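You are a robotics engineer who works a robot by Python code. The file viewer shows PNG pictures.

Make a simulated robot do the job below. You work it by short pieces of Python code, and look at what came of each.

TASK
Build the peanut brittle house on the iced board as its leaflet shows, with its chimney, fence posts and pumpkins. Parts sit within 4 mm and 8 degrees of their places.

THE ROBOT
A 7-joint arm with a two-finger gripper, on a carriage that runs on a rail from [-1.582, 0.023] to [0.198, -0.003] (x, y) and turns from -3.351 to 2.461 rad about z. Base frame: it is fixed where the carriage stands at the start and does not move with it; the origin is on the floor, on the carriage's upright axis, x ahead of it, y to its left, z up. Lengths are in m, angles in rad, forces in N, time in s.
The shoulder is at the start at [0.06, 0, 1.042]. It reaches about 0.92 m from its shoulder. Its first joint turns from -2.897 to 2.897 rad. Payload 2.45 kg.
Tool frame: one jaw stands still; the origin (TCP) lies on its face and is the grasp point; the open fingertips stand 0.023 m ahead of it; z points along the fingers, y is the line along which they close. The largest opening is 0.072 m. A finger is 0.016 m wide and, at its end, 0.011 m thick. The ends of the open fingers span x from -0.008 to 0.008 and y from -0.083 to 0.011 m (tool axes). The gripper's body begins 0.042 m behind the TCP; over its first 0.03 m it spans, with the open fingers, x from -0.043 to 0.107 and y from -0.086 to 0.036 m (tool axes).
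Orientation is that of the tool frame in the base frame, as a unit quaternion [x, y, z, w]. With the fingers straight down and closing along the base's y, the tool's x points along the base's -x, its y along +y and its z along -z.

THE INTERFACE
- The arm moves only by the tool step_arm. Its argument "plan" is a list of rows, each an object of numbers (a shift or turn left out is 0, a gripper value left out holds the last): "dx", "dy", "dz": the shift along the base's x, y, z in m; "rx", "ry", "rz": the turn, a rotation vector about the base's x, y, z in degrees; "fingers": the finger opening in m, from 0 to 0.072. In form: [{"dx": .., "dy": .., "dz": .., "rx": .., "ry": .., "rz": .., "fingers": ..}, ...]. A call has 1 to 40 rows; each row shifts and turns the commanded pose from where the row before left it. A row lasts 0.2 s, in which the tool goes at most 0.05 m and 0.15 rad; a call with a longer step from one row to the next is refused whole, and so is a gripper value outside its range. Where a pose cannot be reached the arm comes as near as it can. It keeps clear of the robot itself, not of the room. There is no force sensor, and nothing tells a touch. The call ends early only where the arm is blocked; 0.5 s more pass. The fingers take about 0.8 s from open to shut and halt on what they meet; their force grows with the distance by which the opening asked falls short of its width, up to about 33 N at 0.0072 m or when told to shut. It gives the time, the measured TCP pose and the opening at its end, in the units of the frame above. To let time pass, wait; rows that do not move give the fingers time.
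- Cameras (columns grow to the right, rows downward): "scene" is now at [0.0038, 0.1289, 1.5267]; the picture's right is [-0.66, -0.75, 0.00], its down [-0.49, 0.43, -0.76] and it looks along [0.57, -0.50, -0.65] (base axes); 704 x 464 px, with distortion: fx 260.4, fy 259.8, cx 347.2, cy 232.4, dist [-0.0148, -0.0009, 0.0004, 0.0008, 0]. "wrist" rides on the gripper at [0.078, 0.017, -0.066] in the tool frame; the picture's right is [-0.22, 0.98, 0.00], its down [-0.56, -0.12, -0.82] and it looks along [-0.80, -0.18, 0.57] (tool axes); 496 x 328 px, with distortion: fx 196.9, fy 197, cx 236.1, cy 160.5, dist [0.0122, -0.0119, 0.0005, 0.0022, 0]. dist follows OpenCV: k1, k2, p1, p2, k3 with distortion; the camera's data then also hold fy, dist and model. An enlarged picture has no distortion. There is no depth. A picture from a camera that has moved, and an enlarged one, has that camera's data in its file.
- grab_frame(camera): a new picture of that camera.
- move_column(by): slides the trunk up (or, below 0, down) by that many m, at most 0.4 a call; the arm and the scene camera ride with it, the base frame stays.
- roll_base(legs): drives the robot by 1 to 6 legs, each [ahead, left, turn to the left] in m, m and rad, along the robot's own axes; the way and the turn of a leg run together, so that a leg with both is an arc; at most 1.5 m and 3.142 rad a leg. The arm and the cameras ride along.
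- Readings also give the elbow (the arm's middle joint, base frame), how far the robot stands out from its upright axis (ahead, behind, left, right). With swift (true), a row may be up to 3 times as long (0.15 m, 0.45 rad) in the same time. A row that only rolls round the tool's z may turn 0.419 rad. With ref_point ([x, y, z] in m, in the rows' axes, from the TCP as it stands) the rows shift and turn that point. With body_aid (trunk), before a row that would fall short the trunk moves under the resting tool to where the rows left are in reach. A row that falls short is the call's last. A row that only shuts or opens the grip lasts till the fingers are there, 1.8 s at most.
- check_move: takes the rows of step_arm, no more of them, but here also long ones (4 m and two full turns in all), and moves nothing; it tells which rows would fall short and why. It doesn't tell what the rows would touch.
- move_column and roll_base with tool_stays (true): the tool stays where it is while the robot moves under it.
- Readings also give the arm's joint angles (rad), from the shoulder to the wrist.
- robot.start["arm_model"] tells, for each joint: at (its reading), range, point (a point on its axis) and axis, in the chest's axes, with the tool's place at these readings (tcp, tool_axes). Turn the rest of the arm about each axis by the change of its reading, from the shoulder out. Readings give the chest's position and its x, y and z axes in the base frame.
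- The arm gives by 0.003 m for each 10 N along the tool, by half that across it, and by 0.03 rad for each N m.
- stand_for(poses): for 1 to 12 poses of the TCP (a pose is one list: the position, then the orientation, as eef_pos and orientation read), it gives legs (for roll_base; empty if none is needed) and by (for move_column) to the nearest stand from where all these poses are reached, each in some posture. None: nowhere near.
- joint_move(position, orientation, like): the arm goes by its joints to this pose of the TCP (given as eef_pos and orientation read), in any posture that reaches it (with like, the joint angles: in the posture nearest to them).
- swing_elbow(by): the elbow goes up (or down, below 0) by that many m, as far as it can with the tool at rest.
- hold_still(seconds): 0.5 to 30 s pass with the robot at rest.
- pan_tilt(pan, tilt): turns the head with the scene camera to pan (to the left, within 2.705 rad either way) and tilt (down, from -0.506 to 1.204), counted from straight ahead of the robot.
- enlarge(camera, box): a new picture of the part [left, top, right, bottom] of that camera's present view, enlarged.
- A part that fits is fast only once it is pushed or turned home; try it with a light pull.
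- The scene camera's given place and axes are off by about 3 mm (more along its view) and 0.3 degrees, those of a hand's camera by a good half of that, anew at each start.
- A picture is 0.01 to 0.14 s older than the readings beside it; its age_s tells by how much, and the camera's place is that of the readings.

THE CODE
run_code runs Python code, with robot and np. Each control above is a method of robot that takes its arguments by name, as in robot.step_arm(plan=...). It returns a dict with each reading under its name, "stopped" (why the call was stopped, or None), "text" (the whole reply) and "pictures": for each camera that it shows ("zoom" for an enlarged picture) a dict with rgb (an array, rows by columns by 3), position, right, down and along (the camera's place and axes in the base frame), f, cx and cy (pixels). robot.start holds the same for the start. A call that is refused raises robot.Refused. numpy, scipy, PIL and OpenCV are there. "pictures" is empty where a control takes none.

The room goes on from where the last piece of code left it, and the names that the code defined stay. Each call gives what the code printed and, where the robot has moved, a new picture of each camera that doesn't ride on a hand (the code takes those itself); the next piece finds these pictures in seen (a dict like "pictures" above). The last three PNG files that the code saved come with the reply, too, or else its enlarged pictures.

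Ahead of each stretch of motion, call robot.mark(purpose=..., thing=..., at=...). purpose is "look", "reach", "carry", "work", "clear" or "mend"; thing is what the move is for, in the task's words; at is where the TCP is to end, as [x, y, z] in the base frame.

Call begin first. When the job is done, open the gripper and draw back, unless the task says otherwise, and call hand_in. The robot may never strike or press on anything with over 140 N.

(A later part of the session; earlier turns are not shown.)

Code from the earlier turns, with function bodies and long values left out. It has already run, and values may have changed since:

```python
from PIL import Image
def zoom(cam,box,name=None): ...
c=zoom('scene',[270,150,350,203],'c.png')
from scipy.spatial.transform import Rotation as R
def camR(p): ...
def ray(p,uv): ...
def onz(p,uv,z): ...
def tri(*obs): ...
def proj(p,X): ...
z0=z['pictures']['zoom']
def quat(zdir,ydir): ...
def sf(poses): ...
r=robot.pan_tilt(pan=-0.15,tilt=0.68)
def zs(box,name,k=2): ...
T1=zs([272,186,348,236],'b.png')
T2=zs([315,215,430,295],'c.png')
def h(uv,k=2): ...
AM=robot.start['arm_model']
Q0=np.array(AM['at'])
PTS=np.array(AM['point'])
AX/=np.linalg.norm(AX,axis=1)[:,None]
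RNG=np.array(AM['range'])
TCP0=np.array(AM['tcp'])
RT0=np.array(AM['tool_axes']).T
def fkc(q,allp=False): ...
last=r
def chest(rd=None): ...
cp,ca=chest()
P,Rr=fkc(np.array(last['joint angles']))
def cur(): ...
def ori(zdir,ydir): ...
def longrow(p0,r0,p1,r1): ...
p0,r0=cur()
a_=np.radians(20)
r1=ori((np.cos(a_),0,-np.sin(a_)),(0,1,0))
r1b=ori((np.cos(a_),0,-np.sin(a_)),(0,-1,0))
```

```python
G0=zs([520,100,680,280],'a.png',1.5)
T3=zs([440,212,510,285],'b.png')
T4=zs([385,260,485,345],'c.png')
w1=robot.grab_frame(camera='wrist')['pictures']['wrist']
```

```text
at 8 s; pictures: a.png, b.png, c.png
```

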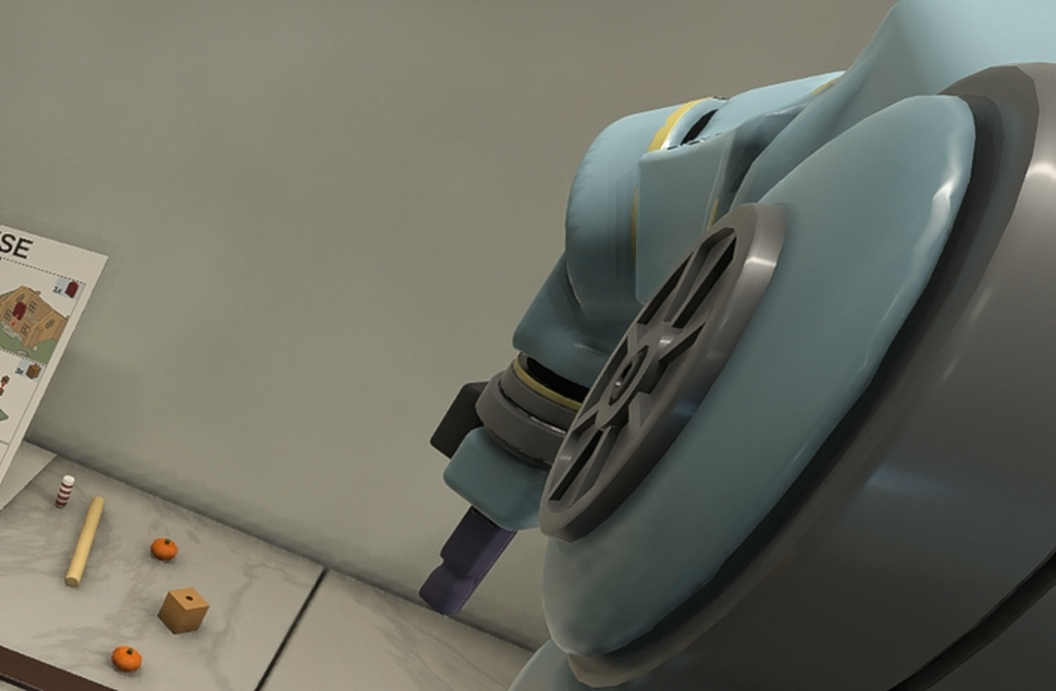

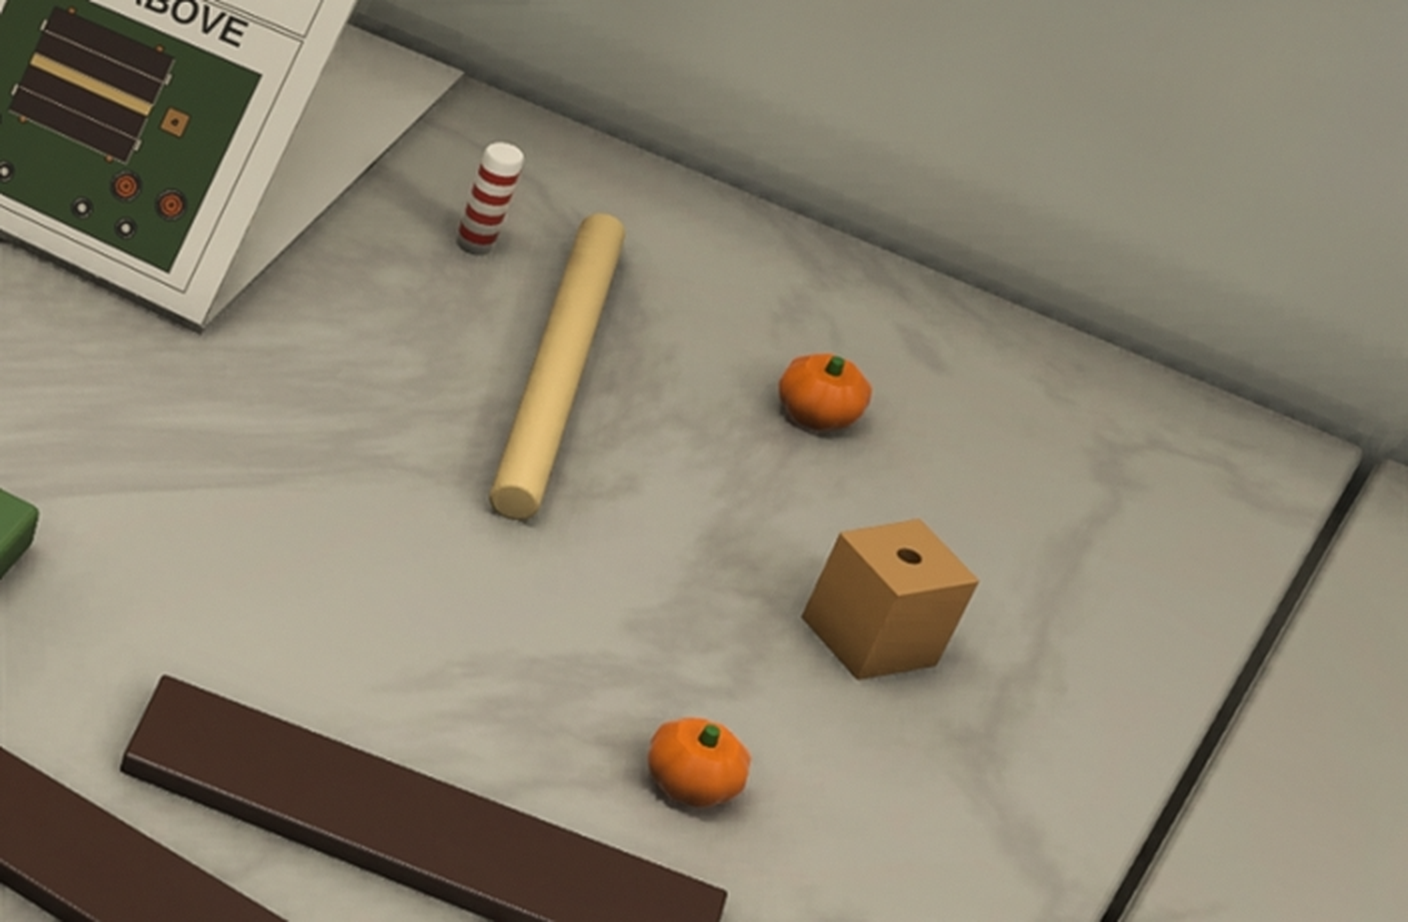

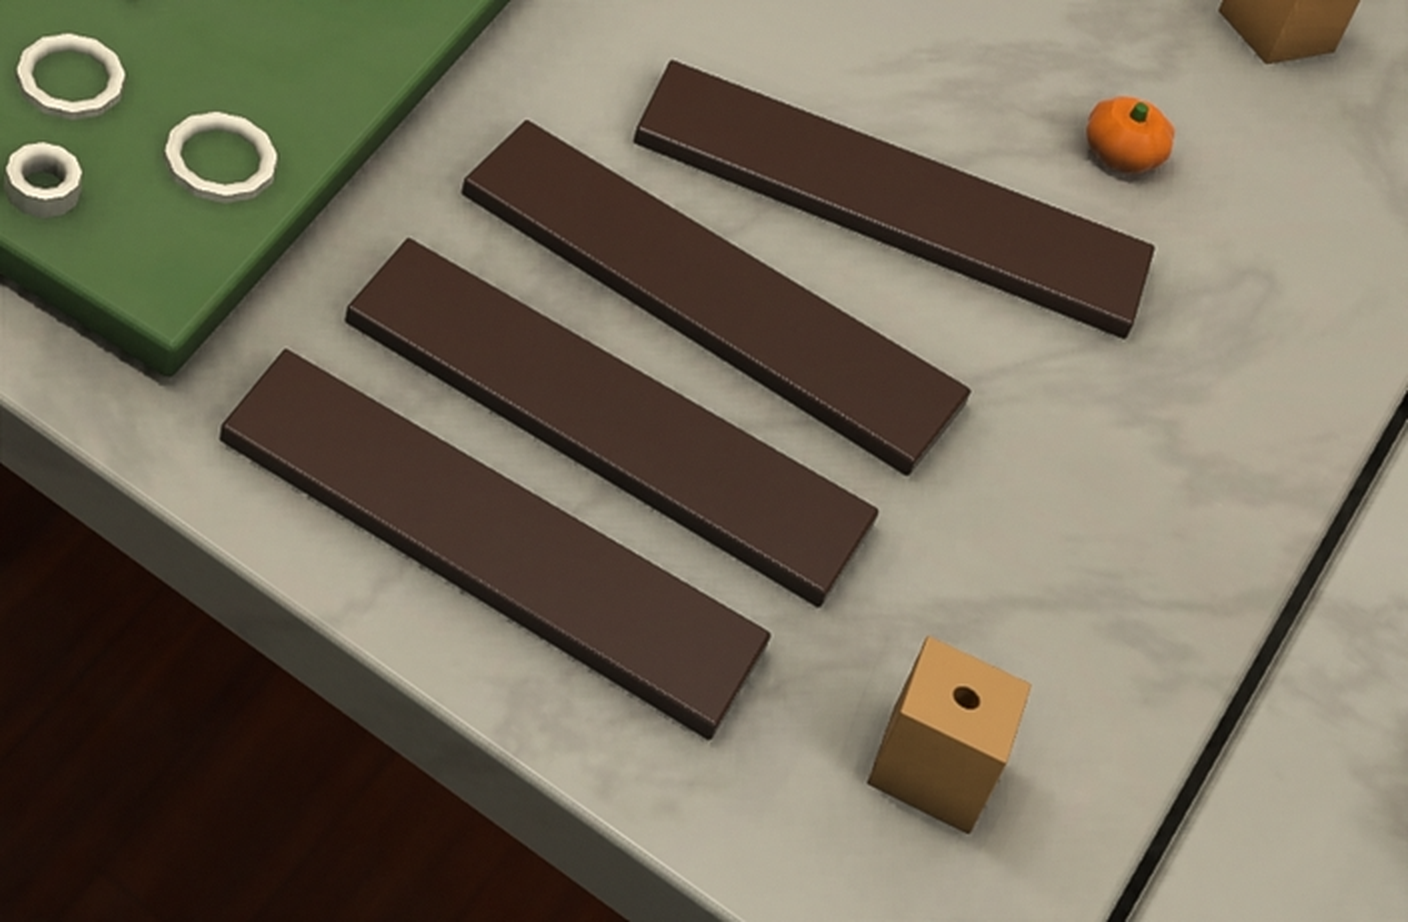

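```python
ZT=0.860
def P(img,uv,z,k=2): return onz(img,h(uv,k),z)
def height(img,uvb,uvt,zb,k=2):
    B=P(img,uvb,zb,k);o,d=ray(img,h(uvt,k))
    t=((B[:2]-o[:2])@d[:2])/(d[:2]@d[:2]);return (o+d*t)[2]-zb
print('board h',height(T4,(168,378),(174,346),ZT),height(T2,(82,438),(80,408),ZT))
print('plank h',height(T4,(709,740),(714,724),ZT))
print('block h',height(T4,(969,833),(1004,762),ZT),height(T3,(860,679),(899,596),ZT))
print('rack h',height(T1,(486,908),(484,888),ZT))
print('post h',height(T3,(475,243),(504,153),ZT))
ZB=ZT+0.013
for n,uv in dict(c0=(860,888),c1=(80,408),c2=(541,71),c3=(1275,431),pin=(963,478)).items(): print(n,P(T2,uv,ZB))
print('pin h',height(T2,(963,478),(1000,240),ZB))
for n,uv in dict(r1a=(503,341),r1b=(706,452),r2a=(530,319),r2b=(733,428),r3a=(650,222),r3b=(850,322),r4a=(675,203),r4b=(874,301),s1=(429,280),s2=(576,166),s3=(819,492),s4=(960,359),d1=(534,395),d2=(620,441),pk1=(301,333),pk2=(748,596),pk3=(909,683)).items(): print(n,P(T2,uv,ZB+0.005))
for n,uv in dict(f1=(183,375),f2=(312,453),f3=(567,606),f4=(720,697)).items(): print(n,P(T2,uv,ZB+0.01))
print('planks')
for q in [[(285,349),(222,425),(714,724),(770,634)],[(407,238),(348,307),(822,593),(878,510)],[(527,121),(464,180),(910,461),(970,391)],[(671,61),(637,129),(1130,323),(1154,246)]]:
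    X=np.array([P(T4,uv,ZT+0.006) for uv in q]);print(X.mean(0),[round(np.linalg.norm(X[i]-X[(i+1)%4]),4) for i in range(4)],np.degrees(np.arctan2(*(X[0]+X[1]-X[2]-X[3])[[1,0]])))
print('blocks')
for im,q in [(T4,[(928,637),(901,714),(1004,762),(1031,684)]),(T3,[(841,534),(899,596),(978,581),(918,519)]),(T2,[(983,136),(968,179),(1046,194),(1058,150)])]:
    X=np.array([P(im,uv,ZT+0.034) for uv in q]);print(X.mean(0),[round(np.linalg.norm(X[i]-X[(i+1)%4]),4) for i in range(4)],np.degrees(np.arctan2(*(X[0]+X[1]-X[2]-X[3])[[1,0]])))
print('stick',P(T3,(514,500),ZT+0.007),P(T3,(604,231),ZT+0.007))
print('posts',P(T3,(475,243),ZT),P(T2,(482,80),ZT),P(T2,(918,119),ZT),P(T1,(697,145),ZT+0.038))
print('pumpkins',P(T3,(825,393),ZT+0.01),P(T3,(699,763),ZT+0.01),P(T2,(734,24),ZT+0.01))
ZR=ZT+0.006
print('rack',P(T1,(484,888),ZR),P(T1,(132,652),ZR),P(T1,(1186,473),ZR))
for n,uv in dict(w1n=(722,776),w1n2=(748,763),w1f=(314,519),w2n=(872,687),w2n2=(895,675),g1n=(970,577),g1n2=(991,568),g2n=(1104,499),g2n2=(1125,490),r0=(415,794),r0b=(432,785),r0f=(252,692),r1=(471,762),r1b=(487,754),r2=(571,707),r2b=(588,698),r2f=(408,609)).items(): print(n,P(T1,uv,ZR))
print('wall h',height(T1,(722,776),(702,585),ZR),'rail h',height(T1,(415,794),(410,750),ZR))
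```

```text
board h 0.01491549576793294 0.013204083882913054
plank h 0.007364953321513101
block h 0.032982696774848996 0.03260489236269459
rack h 0.005642065257303153
post h 0.03688620313870383
c0 [ 0.5743 -0.3518  0.873 ]
c1 [ 0.8721 -0.3424  0.873 ]
c2 [ 0.8782 -0.5811  0.873 ]
c3 [ 0.58   -0.5884  0.873 ]
pin [ 0.6423 -0.5043  0.873 ]
pin h 0.09676236671226646
r1a [ 0.788  -0.4532  0.878 ]
r1b [ 0.7065 -0.4557  0.878 ]
r2a [ 0.7885 -0.4675  0.878 ]
r2b [ 0.7068 -0.4701  0.878 ]
r3a [ 0.7902 -0.5337  0.878 ]
r3b [ 0.7087 -0.5366  0.878 ]
r4a [ 0.7901 -0.5476  0.878 ]
r4b [ 0.7089 -0.5506  0.878 ]
s1 [ 0.8265 -0.4602  0.878 ]
s2 [ 0.8288 -0.5408  0.878 ]
s3 [ 0.6696 -0.4647  0.878 ]
s4 [ 0.6714 -0.5454  0.878 ]
d1 [ 0.7637 -0.44    0.878 ]
d2 [ 0.7298 -0.4417  0.878 ]
pk1 [ 0.8401 -0.4121  0.878 ]
pk2 [ 0.6596 -0.4148  0.878 ]
pk3 [ 0.6043 -0.4181  0.878 ]
f1 [ 0.8504 -0.3681  0.883 ]
f2 [ 0.7949 -0.3694  0.883 ]
f3 [ 0.6944 -0.372   0.883 ]
f4 [ 0.6393 -0.3737  0.883 ]
planks
[ 0.477  -0.3632  0.866 ] [np.float64(0.0347), np.float64(0.1489), np.float64(0.0343), np.float64(0.1493)] 2.641511117077645
[ 0.4729 -0.4212  0.866 ] [np.float64(0.0346), np.float64(0.1486), np.float64(0.0352), np.float64(0.1494)] 0.9569674304748081
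[ 0.4716 -0.4829  0.866 ] [np.float64(0.0351), np.float64(0.1484), np.float64(0.0348), np.float64(0.1489)] -3.0164008332467294
[ 0.4468 -0.5552  0.866 ] [np.float64(0.0349), np.float64(0.1486), np.float64(0.0346), np.float64(0.1489)] 10.490661226687653
blocks
[ 0.3547 -0.3785  0.894 ] [np.float64(0.0257), np.float64(0.0249), np.float64(0.0256), np.float64(0.0254)] 10.139007572618773
[ 0.3812 -0.7099  0.894 ] [np.float64(0.0252), np.float64(0.025), np.float64(0.0255), np.float64(0.025)] 55.51925307834371
[ 0.7048 -0.6253  0.894 ] [np.float64(0.0255), np.float64(0.0265), np.float64(0.0256), np.float64(0.0259)] 23.890220031134618
stick [ 0.4792 -0.6921  0.867 ] [ 0.5102 -0.8361  0.867 ]
posts [ 0.5413 -0.8117  0.86  ] [ 0.9021 -0.5758  0.86  ] [ 0.7665 -0.6644  0.86  ] [ 1.1693 -0.5688  0.898 ]
pumpkins [ 0.4272 -0.7982  0.87  ] [ 0.3984 -0.6212  0.87  ] [ 0.8454 -0.6558  0.87  ]
rack [ 1.009 -0.359  0.866] [ 1.1377 -0.3607  0.866 ] [ 1.005  -0.5778  0.866 ]
w1n [ 0.9998 -0.4206  0.866 ]
w1n2 [ 0.999  -0.4278  0.866 ]
w1f [ 1.1491 -0.4231  0.866 ]
w2n [ 0.9989 -0.4662  0.866 ]
w2n2 [ 0.9983 -0.473   0.866 ]
g1n [ 1.0132 -0.5119  0.866 ]
g1n2 [ 1.0121 -0.5178  0.866 ]
g2n [ 1.0122 -0.5564  0.866 ]
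g2n2 [ 1.0111 -0.5626  0.866 ]
r0 [ 1.0464 -0.3703  0.866 ]
r0b [ 1.0461 -0.375   0.866 ]
r0f [ 1.1043 -0.3697  0.866 ]
r1 [ 1.0461 -0.3863  0.866 ]
r1b [ 1.0457 -0.3906  0.866 ]
r2 [ 1.045  -0.4149  0.866 ]
r2b [ 1.0447 -0.4198  0.866 ]
r2f [ 1.103  -0.4145  0.866 ]
wall h 0.05294004623073745 rail h 0.012387876555364219
at 8 s; pictures: none, as the robot has not moved
```

```python
from scipy.optimize import least_squares
from scipy.spatial.transform import Slerp
def fk(q,rd=None,allp=False):
    cp,ca=chest(rd);P_,Rr,ps,ax=fkc(q,True)
    if allp: return cp+ca.T@P_,ca.T@Rr,cp+ps@ca
    return cp+ca.T@P_,ca.T@Rr
def ik(pos,rot,q0=None,rd=None):
    q0=np.array(last['joint angles'] if q0 is None else q0,float)
    def f(q):
        P_,Rr=fk(q,rd)
        return np.r_[(P_-pos)*10,(R.from_matrix(Rr)*rot.inv()).as_rotvec(),0.002*(q-q0)]
    s=least_squares(f,np.clip(q0,RNG[:,0]+1e-3,RNG[:,1]-1e-3),bounds=(RNG[:,0],RNG[:,1]))
    return s.x,np.linalg.norm(s.fun[:3])/10
def hand(yaw,tilt,roll=0):
    """fingers point along azimuth yaw (deg), tilt deg below horizontal; camera on top; roll about the fingers' axis"""
    y,a=np.radians([yaw,tilt])
    z=np.array([np.cos(a)*np.cos(y),np.cos(a)*np.sin(y),-np.sin(a)])
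    x=np.array([np.sin(a)*np.cos(y),np.sin(a)*np.sin(y),np.cos(a)])
    return R.from_matrix(np.c_[x,np.cross(z,x),z])*R.from_euler('z',roll,degrees=True)
def shoulder():
    cp,ca=chest();return cp+ca[0]*0.06
def wdist(pos,rot): return np.linalg.norm(np.array(pos)-0.1816*rot.as_matrix()[:,2]-shoulder())
CMD=[np.array(last['eef_pos']),R.from_quat(last['orientation']),0.072]
def mkrows(wps,start=None,v=0.04,w=0.13):
    """wps: (pos,rot[,fingers[,v]]); straight pieces, one row = 0.2 s"""
    p,r,g=start or CMD;rows=[];poses=[]
    for wp in wps:
        p1=np.array(wp[0],float);r1=wp[1];g1=wp[2] if len(wp)>2 and wp[2] is not None else g
        vv=wp[3] if len(wp)>3 else v
        rv=(r1*r.inv()).as_rotvec();n=max(1,int(np.ceil(max(np.linalg.norm(p1-p)/vv,np.linalg.norm(rv)/w)-1e-6)))
        for i in range(n):
            d=(p1-p)/n;dr=np.degrees(rv)/n
            row=dict(dx=float(d[0]),dy=float(d[1]),dz=float(d[2]),rx=float(dr[0]),ry=float(dr[1]),rz=float(dr[2]))
            if i==0 and g1!=g: row['fingers']=float(g1)
            rows.append(row);poses.append((p+d*(i+1),R.from_rotvec(rv*(i+1)/n)*r,g1))
        p,r,g=p1,r1,g1
    return rows,poses
def chk(wps,**k):
    rows,poses=mkrows(wps,**k)
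    if len(rows)>40: rows,poses=mkrows(wps,v=0.2,w=0.5)
    print(len(rows),'rows; max wrist dist %.4f'%max(wdist(p,r) for p,r,g in poses),robot.check_move(plan=rows)['text'])
LOG=[]
def run(wps,**k):
    global last,CMD
    rows,poses=mkrows(wps,**k)
    for i in range(0,len(rows),40):
        last=robot.step_arm(plan=rows[i:i+40])
        CMD=list(poses[min(i+40,len(rows))-1])
        if last['stopped']:
            print('STOPPED',last['stopped'],last['text']);CMD=[np.array(last['eef_pos']),R.from_quat(last['orientation']),CMD[2]];break
    p,r=cur()
    print('t',last['t'],'pos',p,'err mm',np.round((p-CMD[0])*1000,1),'rot err deg',np.round((r*CMD[1].inv()).as_rotvec(degrees=True),2),'gap',last['finger_gap'],'q',last['joint angles'],'elbow',last['elbow'],'chest z',last['chest position'][2])
    LOG.append(last);return last
def grip(g):
    global last
    last=robot.step_arm(plan=[dict(fingers=float(g))]);CMD[2]=g
    p,r=cur();print('gap',last['finger_gap'],'err mm',np.round((p-CMD[0])*1000,1),'rot err deg',np.round((r*CMD[1].inv()).as_rotvec(degrees=True),2),last['stopped']);return last
q=np.array(last['joint angles'])
rows,poses=mkrows([((0.66,-0.42,1.10),hand(-1,50)),((0.97,-0.391,0.96),hand(-1,38))])
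for p,r_,g in poses[::3]+[poses[-1]]:
    q,e=ik(p,r_,q);print(p,q,round(e,4))
chk([((0.66,-0.42,1.10),hand(-1,50)),((0.97,-0.391,0.96),hand(-1,38))])
for yaw,tilt in [(-90,40),(-90,90),(0,90),(180,90),(90,90)]:
    print(yaw,tilt,ik(np.array([0.75,-0.46,0.93]),hand(yaw,tilt),q))
```

```text
[ 0.2781 -0.4193  1.1997] [ 0.6474  0.0729 -0.1486  1.8122 -0.4197  1.5441 -1.1429] 0.0
[ 0.3384 -0.4194  1.1839] [ 0.566   0.1449 -0.1304  1.7799 -0.3336  1.6117 -0.75  ] 0.0
[ 0.3987 -0.4195  1.1682] [ 0.4847  0.2108 -0.1329  1.7596 -0.181   1.6071 -0.3626] 0.0
[ 0.459  -0.4196  1.1524] [ 0.3957  0.2662 -0.1525  1.7573  0.0214  1.5262  0.025 ] 0.0
[ 0.5193 -0.4198  1.1367] [ 0.293   0.3128 -0.1841  1.7701  0.2547  1.379   0.4079] 0.0
[ 0.5796 -0.4199  1.121 ] [ 0.1734  0.3571 -0.223   1.7864  0.5013  1.1837  0.7821] 0.0
[ 0.6399 -0.42    1.1052] [ 0.0356  0.4088 -0.2688  1.7875  0.7438  0.9623  1.1531] 0.0
[ 0.7289 -0.4136  1.0689] [-0.0673  0.5506 -0.2373  1.6905  0.9656  0.7893  1.2846] 0.0
[ 0.8322 -0.4039  1.0222] [-0.1372  0.7563 -0.1782  1.4747  1.1186  0.6789  1.3203] 0.0
[ 0.9356 -0.3942  0.9756] [-0.2159  1.0059 -0.1805  1.1298  1.1518  0.6306  1.4579] 0.0
[ 0.97  -0.391  0.96 ] [-0.2454  1.1095 -0.2107  0.9643  1.1284  0.639   1.5497] 0.0
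29 rows; max wrist dist 0.6833 every row is in reach
-90 40 (array([-0.432 ,  0.9344, -0.395 ,  1.53  ,  2.2614, -0.6195,  2.1644]), np.float64(1.9088163487476075e-07))
-90 90 (array([-0.4457,  1.241 , -1.1428,  1.0969,  0.5831,  1.6358,  3.002 ]), np.float64(3.150333477215045e-07))
0 90 (array([-0.306 ,  1.0748, -0.6841,  1.0968,  0.2548,  1.3843,  1.7051]), np.float64(1.702727230214626e-07))
180 90 (array([ 0.3029,  1.0113,  0.6115,  1.2136,  2.8623, -1.1526,  3.002 ]), np.float64(0.0023720509741098975))
90 90 (array([-0.1774,  1.0098, -0.3736,  1.0968, -0.0044,  1.2892,  0.3216]), np.float64(2.1635830645151315e-07))
at 8 s; pictures: scene
```

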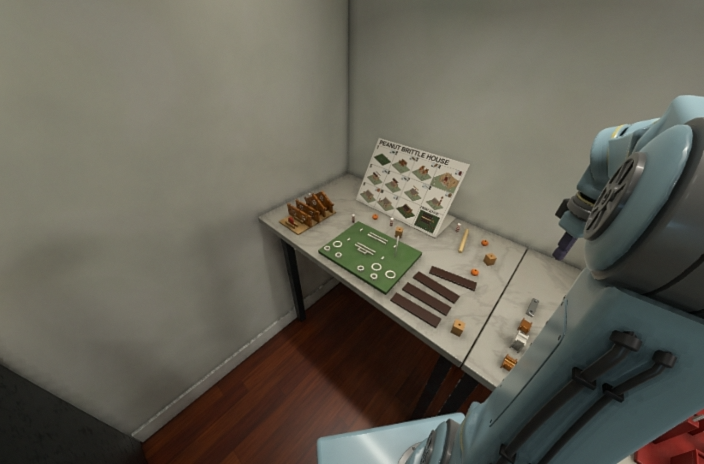

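```python
T5=zoom('scene',[345,205,410,248]);T6=zoom('scene',[320,225,385,268]);T7=zoom('scene',[360,235,425,295])
robot.mark(purpose='reach',thing='the rack of walls',at=[1.03,-0.391,0.89])
run([((0.66,-0.42,1.09),hand(-1,48),0.072)])
W=[]
def wz(box=None,name=None,k=2):
    p=robot.grab_frame(camera='wrist')['pictures']['wrist'] if box is None else zoom('wrist',box)
    p['tcp']=cur();p['cmd']=(CMD[0].copy(),CMD[1]);p['gap']=last['finger_gap'];p['kind']='wrist';W.append(p)
    if name:
        im=Image.fromarray(p['rgb']); im.resize((int(im.width*k),int(im.height*k)),Image.LANCZOS).save(name)
    return p
A0=wz(None,'a.png',2)
print(A0['position'],A0['along'])
```

```text
t 12.0 pos [ 0.6607 -0.4198  1.0906] err mm [0.7 0.2 0.6] rot err deg [ 0.05  0.27 -0.09] gap 0.0718 q [0.021, 0.436, -0.244, 1.806, 0.892, 0.857, 1.216] elbow [0.39, -0.18, 1.3928] chest z 1.0426
[ 0.6744 -0.4365  1.1925] [-0.2123  0.1827 -0.9599]
at 12 s; pictures: scene, a.png
```

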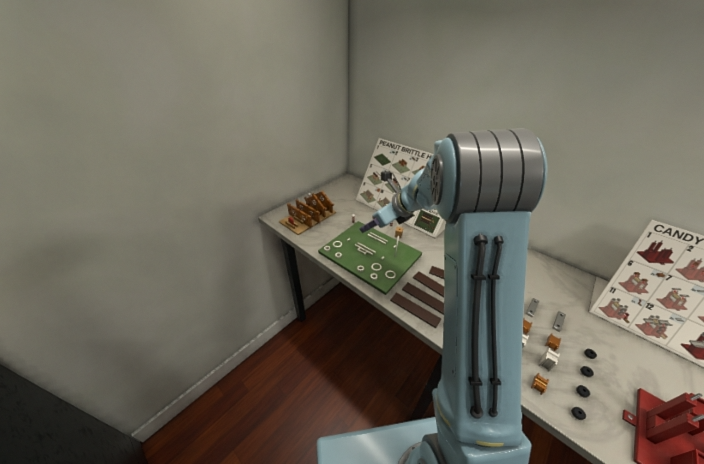

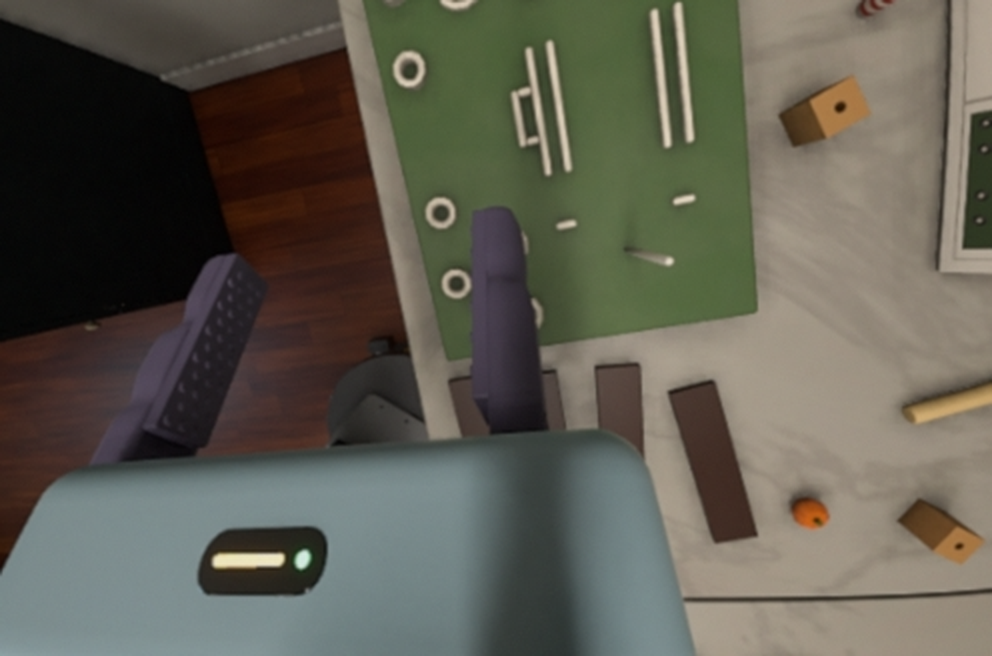

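```python
G1=zs([355,160,445,240],'a.png')
A1=wz([245,0,385,92],'b.png',3)
A2=wz([195,90,385,190],'c.png',3)
A3=wz([185,0,275,60]);A4=wz([380,0,470,80]);A5=wz([215,170,390,285]);A6=wz([380,180,496,290])
```

```text
at 12 s; pictures: a.png, b.png, c.png
```

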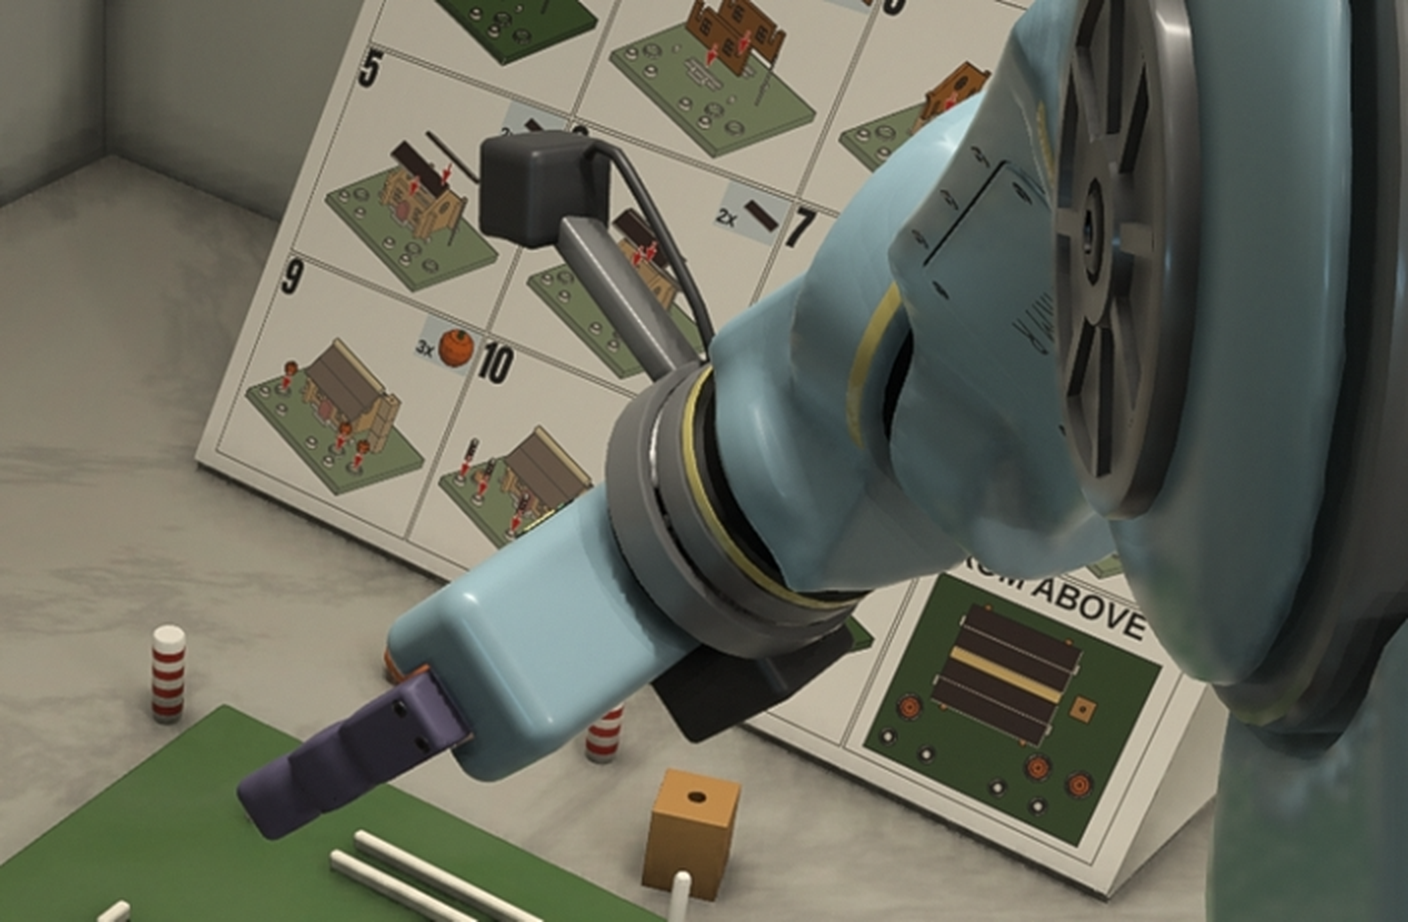

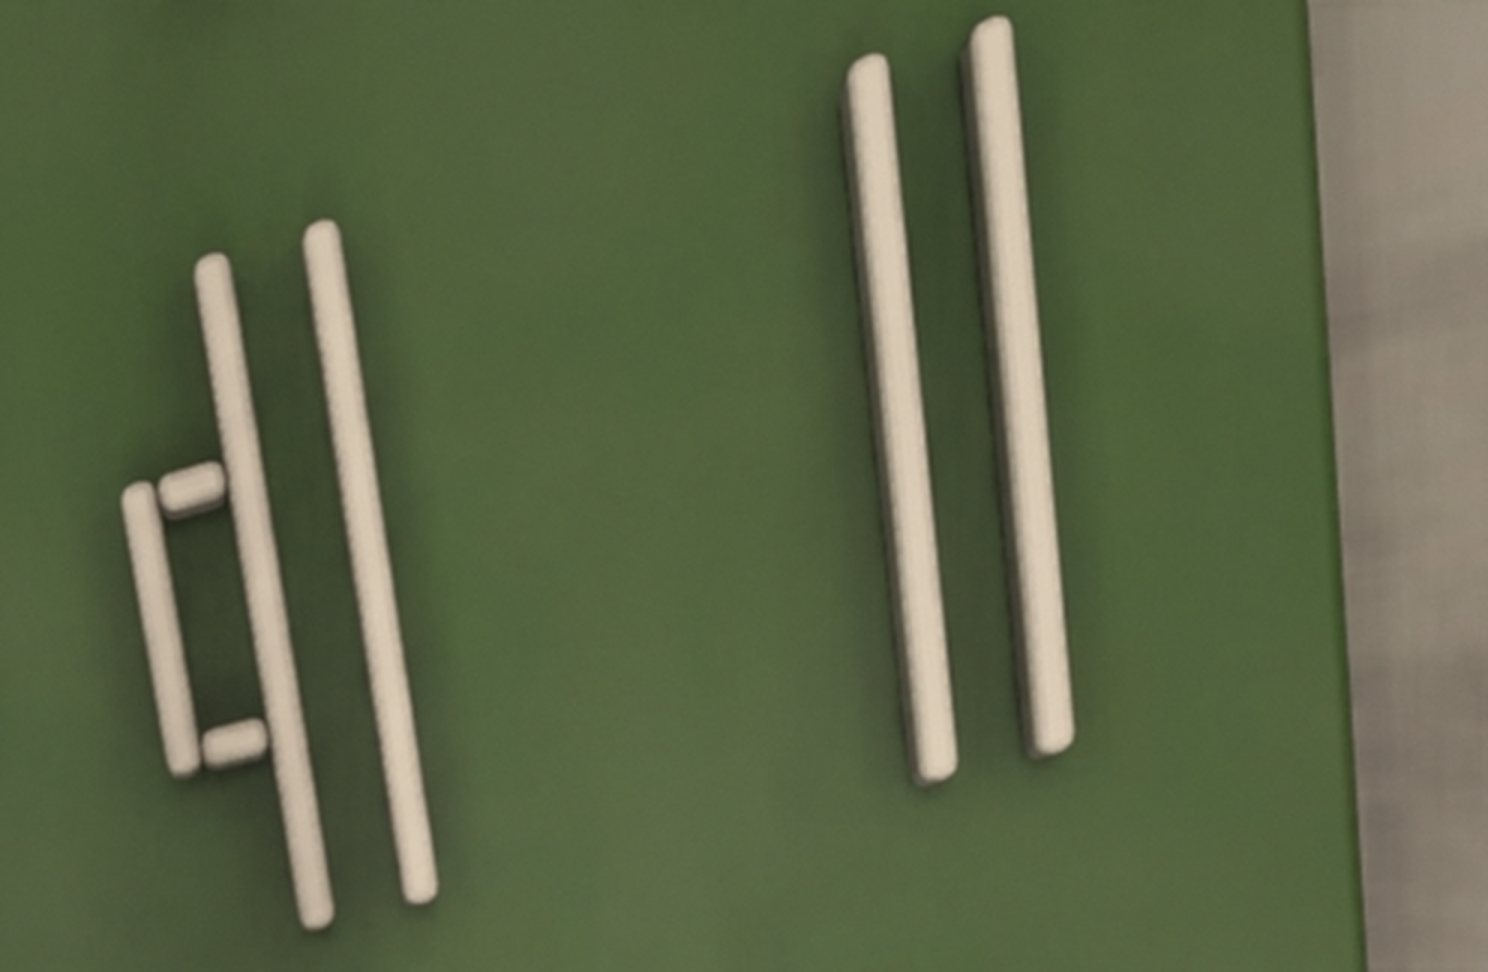

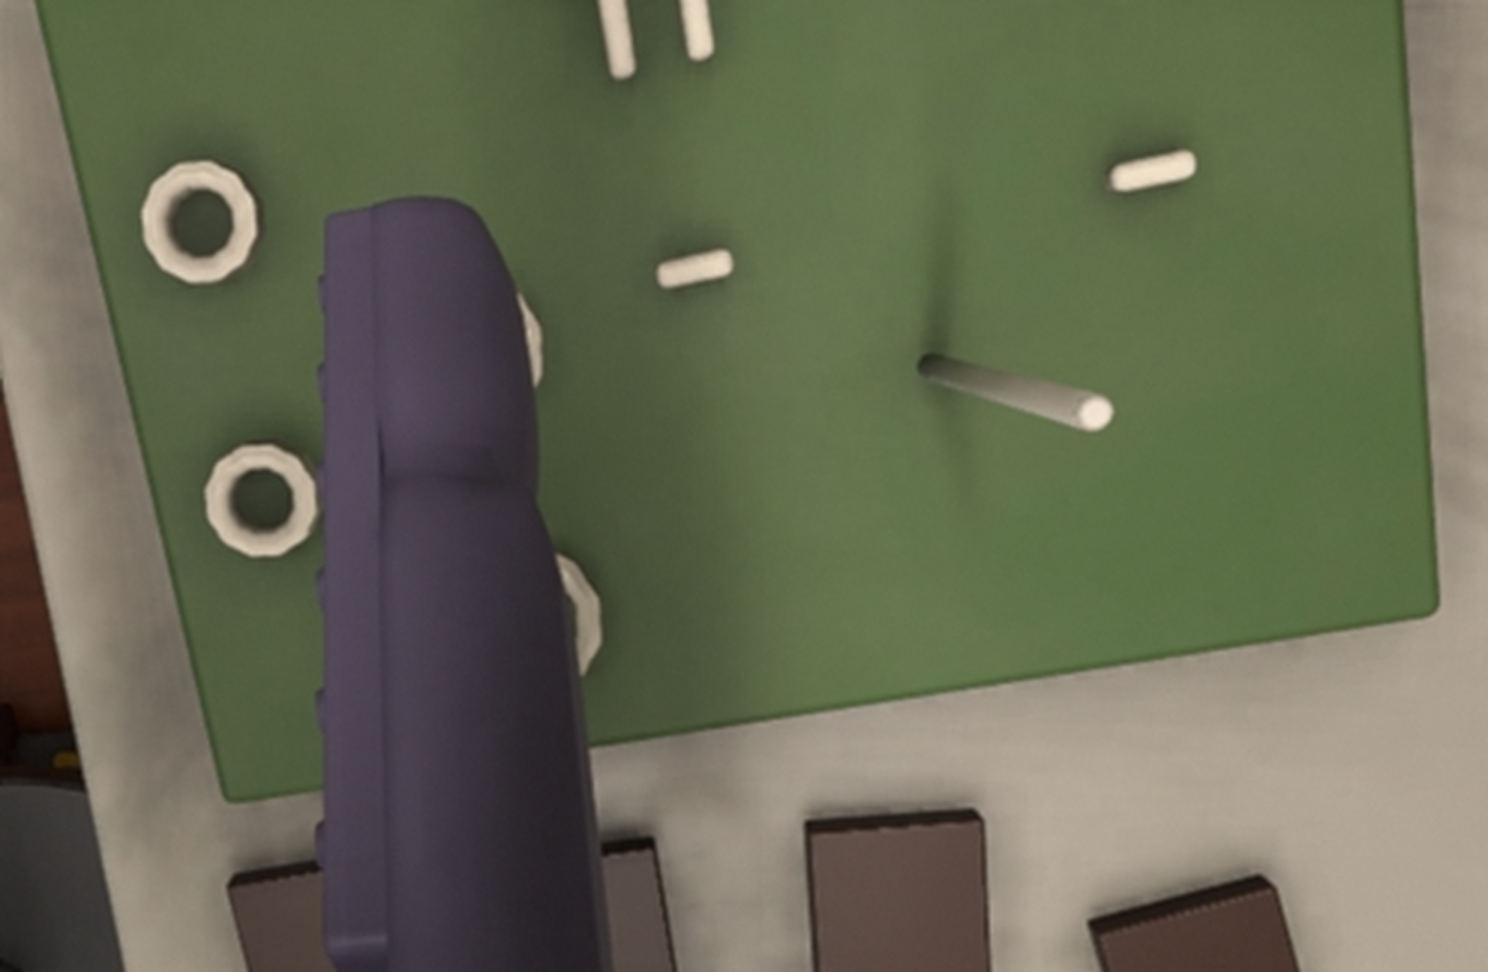

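```python
def onplane(p,uv,P0,n):
    o,d=ray(p,uv);n=np.array(n,float);return o+d*((np.array(P0)-o)@n)/(d@n)
tp,tr=cur();Rt=tr.as_matrix()
def totool(img,uv,ax,val,k=2,pose=None):
    tp,tr=pose or cur();Rt=tr.as_matrix()
    X=onplane(img,h(uv,k),tp+Rt[:,ax]*val,Rt[:,ax]);return Rt.T@(X-tp)
print('view dir in tool',Rt.T@ray(G1,h((500,700)))[1])
for n,uv,y in [('tip up',(237,793),-0.078),('tip low',(270,839),-0.078),('body fl up',(445,590),-0.084),('body fl low',(510,770),-0.084),('body rear low',(700,655),-0.084),('blackfl',(652,685),-0.0),('black low',(693,742),-0.0),('black rear',(850,660),0),('ring top',(690,362),0),('ring low',(790,657),0),('wrist low',(1020,572),0),('wrist top',(965,100),0),('cam',(482,140),0.017),('cam2',(484,232),0.017),('cam3',(590,132),0.017)]:
    print(n,totool(G1,uv,1,y))
print('body far corner',totool(G1,(395,615),0,0.02))
print('wrist pic body right', totool(A0,(625,435),0,0.02),totool(A0,(690,650),0,0.02),totool(A0,(60,480),0,0.02))
# board marks
for n,u1,im,u2 in [('r1a',(503,341),A1,(212,270)),('r1b',(706,452),A1,(317,912)),('r2a',(530,319),A1,(322,237)),('r2b',(733,428),A1,(420,887)),('r3a',(650,222),A1,(868,74)),('r3b',(850,322),A1,(938,762)),('r4a',(675,203),A1,(992,36)),('r4b',(874,301),A1,(1054,734)),('s3',(819,492),A2,(695,268)),('s4',(960,359),A2,(1154,170)),('pin',(1000,241),A2,(1096,412)),('f3',(567,606),A2,(200,221)),('f4',(720,697),A2,(261,500)),('c0',(860,888),A2,(226,800)),('c3',(1275,431),A2,(1438,612))]:
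    print(n,*tri((T2,h(u1)),(im,h(u2,3))))
```

```text
view dir in tool [-0.0588  0.6768  0.7338]
tip up [ 0.0038 -0.078   0.0258]
tip low [-0.0101 -0.078   0.0248]
body fl up [ 0.0194 -0.084  -0.0829]
body fl low [-0.0218 -0.084  -0.069 ]
body rear low [-0.019  -0.084  -0.1352]
blackfl [-0.0295  0.     -0.0361]
black low [-0.0466 -0.     -0.0372]
black rear [-0.0457  0.     -0.0932]
ring top [ 0.0316 -0.     -0.1013]
ring low [-0.0388 -0.     -0.0785]
wrist low [-0.045  -0.     -0.1463]
wrist top [ 0.0453 -0.     -0.1972]
cam [ 0.1029  0.017  -0.0699]
cam2 [ 0.0853  0.017  -0.0546]
cam3 [ 0.0885  0.017  -0.0986]
body far corner [ 0.02   -0.0627 -0.0413]
wrist pic body right [ 0.02    0.0254 -0.0478] [ 0.02    0.0271 -0.0712] [ 0.02   -0.0759 -0.0492]
r1a [ 0.7879 -0.4511  0.8803] [1.4, 1.4]
r1b [ 0.7066 -0.4537  0.8797] [1.2, 1.2]
r2a [ 0.7885 -0.4655  0.8801] [1.4, 1.4]
r2b [ 0.707  -0.4681  0.8796] [1.3, 1.3]
r3a [ 0.7916 -0.5338  0.8776] [1.1, 1.1]
r3b [ 0.7097 -0.5365  0.8775] [0.9, 0.9]
r4a [ 0.7925 -0.5488  0.8765] [1.2, 1.2]
r4b [ 0.7103 -0.5512  0.8768] [0.9, 0.9]
s3 [ 0.6683 -0.4616  0.8812] [0.5, 0.5]
s4 [ 0.671  -0.5441  0.8791] [0.3, 0.3]
pin [ 0.6422 -0.5037  0.9699] [0.0, 0.0]
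f3 [ 0.6938 -0.3697  0.8856] [1.0, 1.0]
f4 [ 0.6384 -0.3711  0.8859] [0.7, 0.7]
c0 [ 0.5734 -0.3488  0.8766] [0.7, 0.7]
c3 [ 0.58   -0.591   0.8719] [1.1, 1.1]
at 12 s; pictures: none, as the robot has not moved
```

```python
run([((0.975,-0.395,0.99),hand(-1,30),0.036)])
B0=wz(None,'a.png',2)
G2=zs([272,170,372,240],'b.png')
```

```text
t 14.2 pos [ 0.974  -0.3933  0.9914] err mm [-1.   1.7  1.4] rot err deg [ 0.06  0.25 -0.02] gap 0.0357 q [-0.19, 1.066, -0.096, 1.009, 1.314, 0.581, 1.339] elbow [0.5659, -0.2241, 1.205] chest z 1.0426
at 14 s; pictures: scene, a.png, b.png
```

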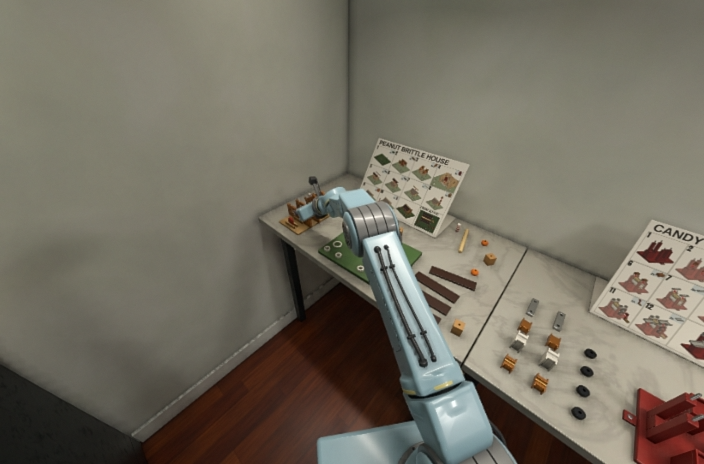

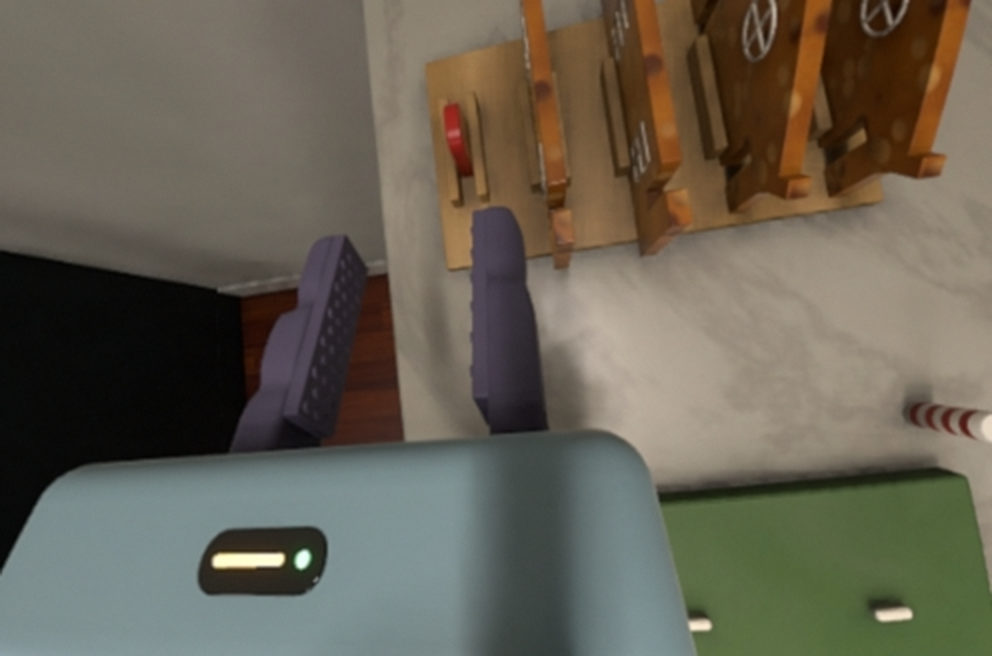

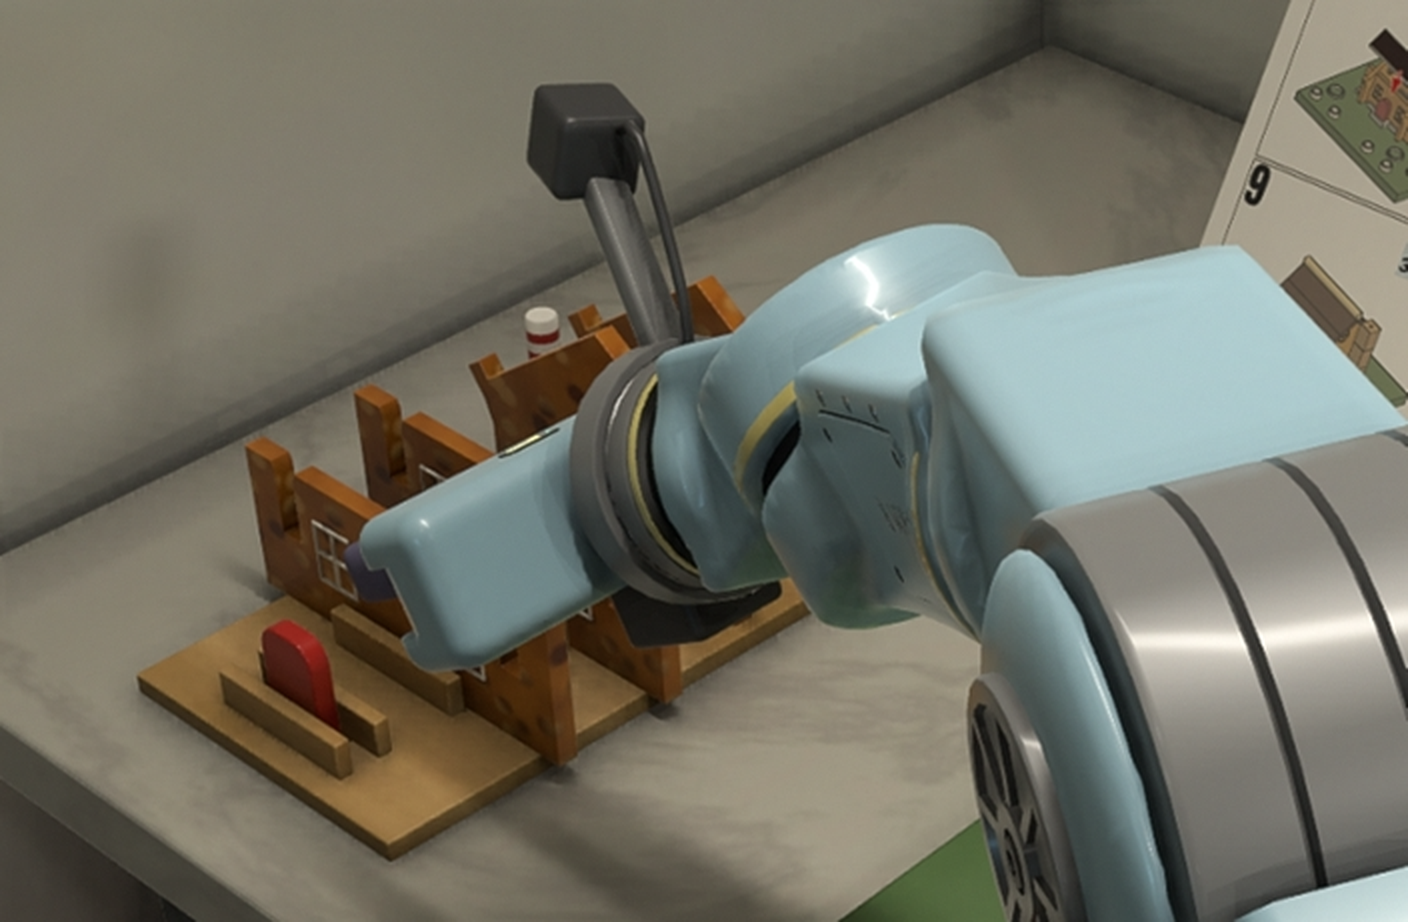

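```python
B1=wz([205,25,345,140],'a.png',3)
B2=wz([330,0,490,115],'b.png',3)
B3=wz([330,195,496,325],'c.png',3)
```

```text
at 14 s; pictures: a.png, b.png, c.png
```

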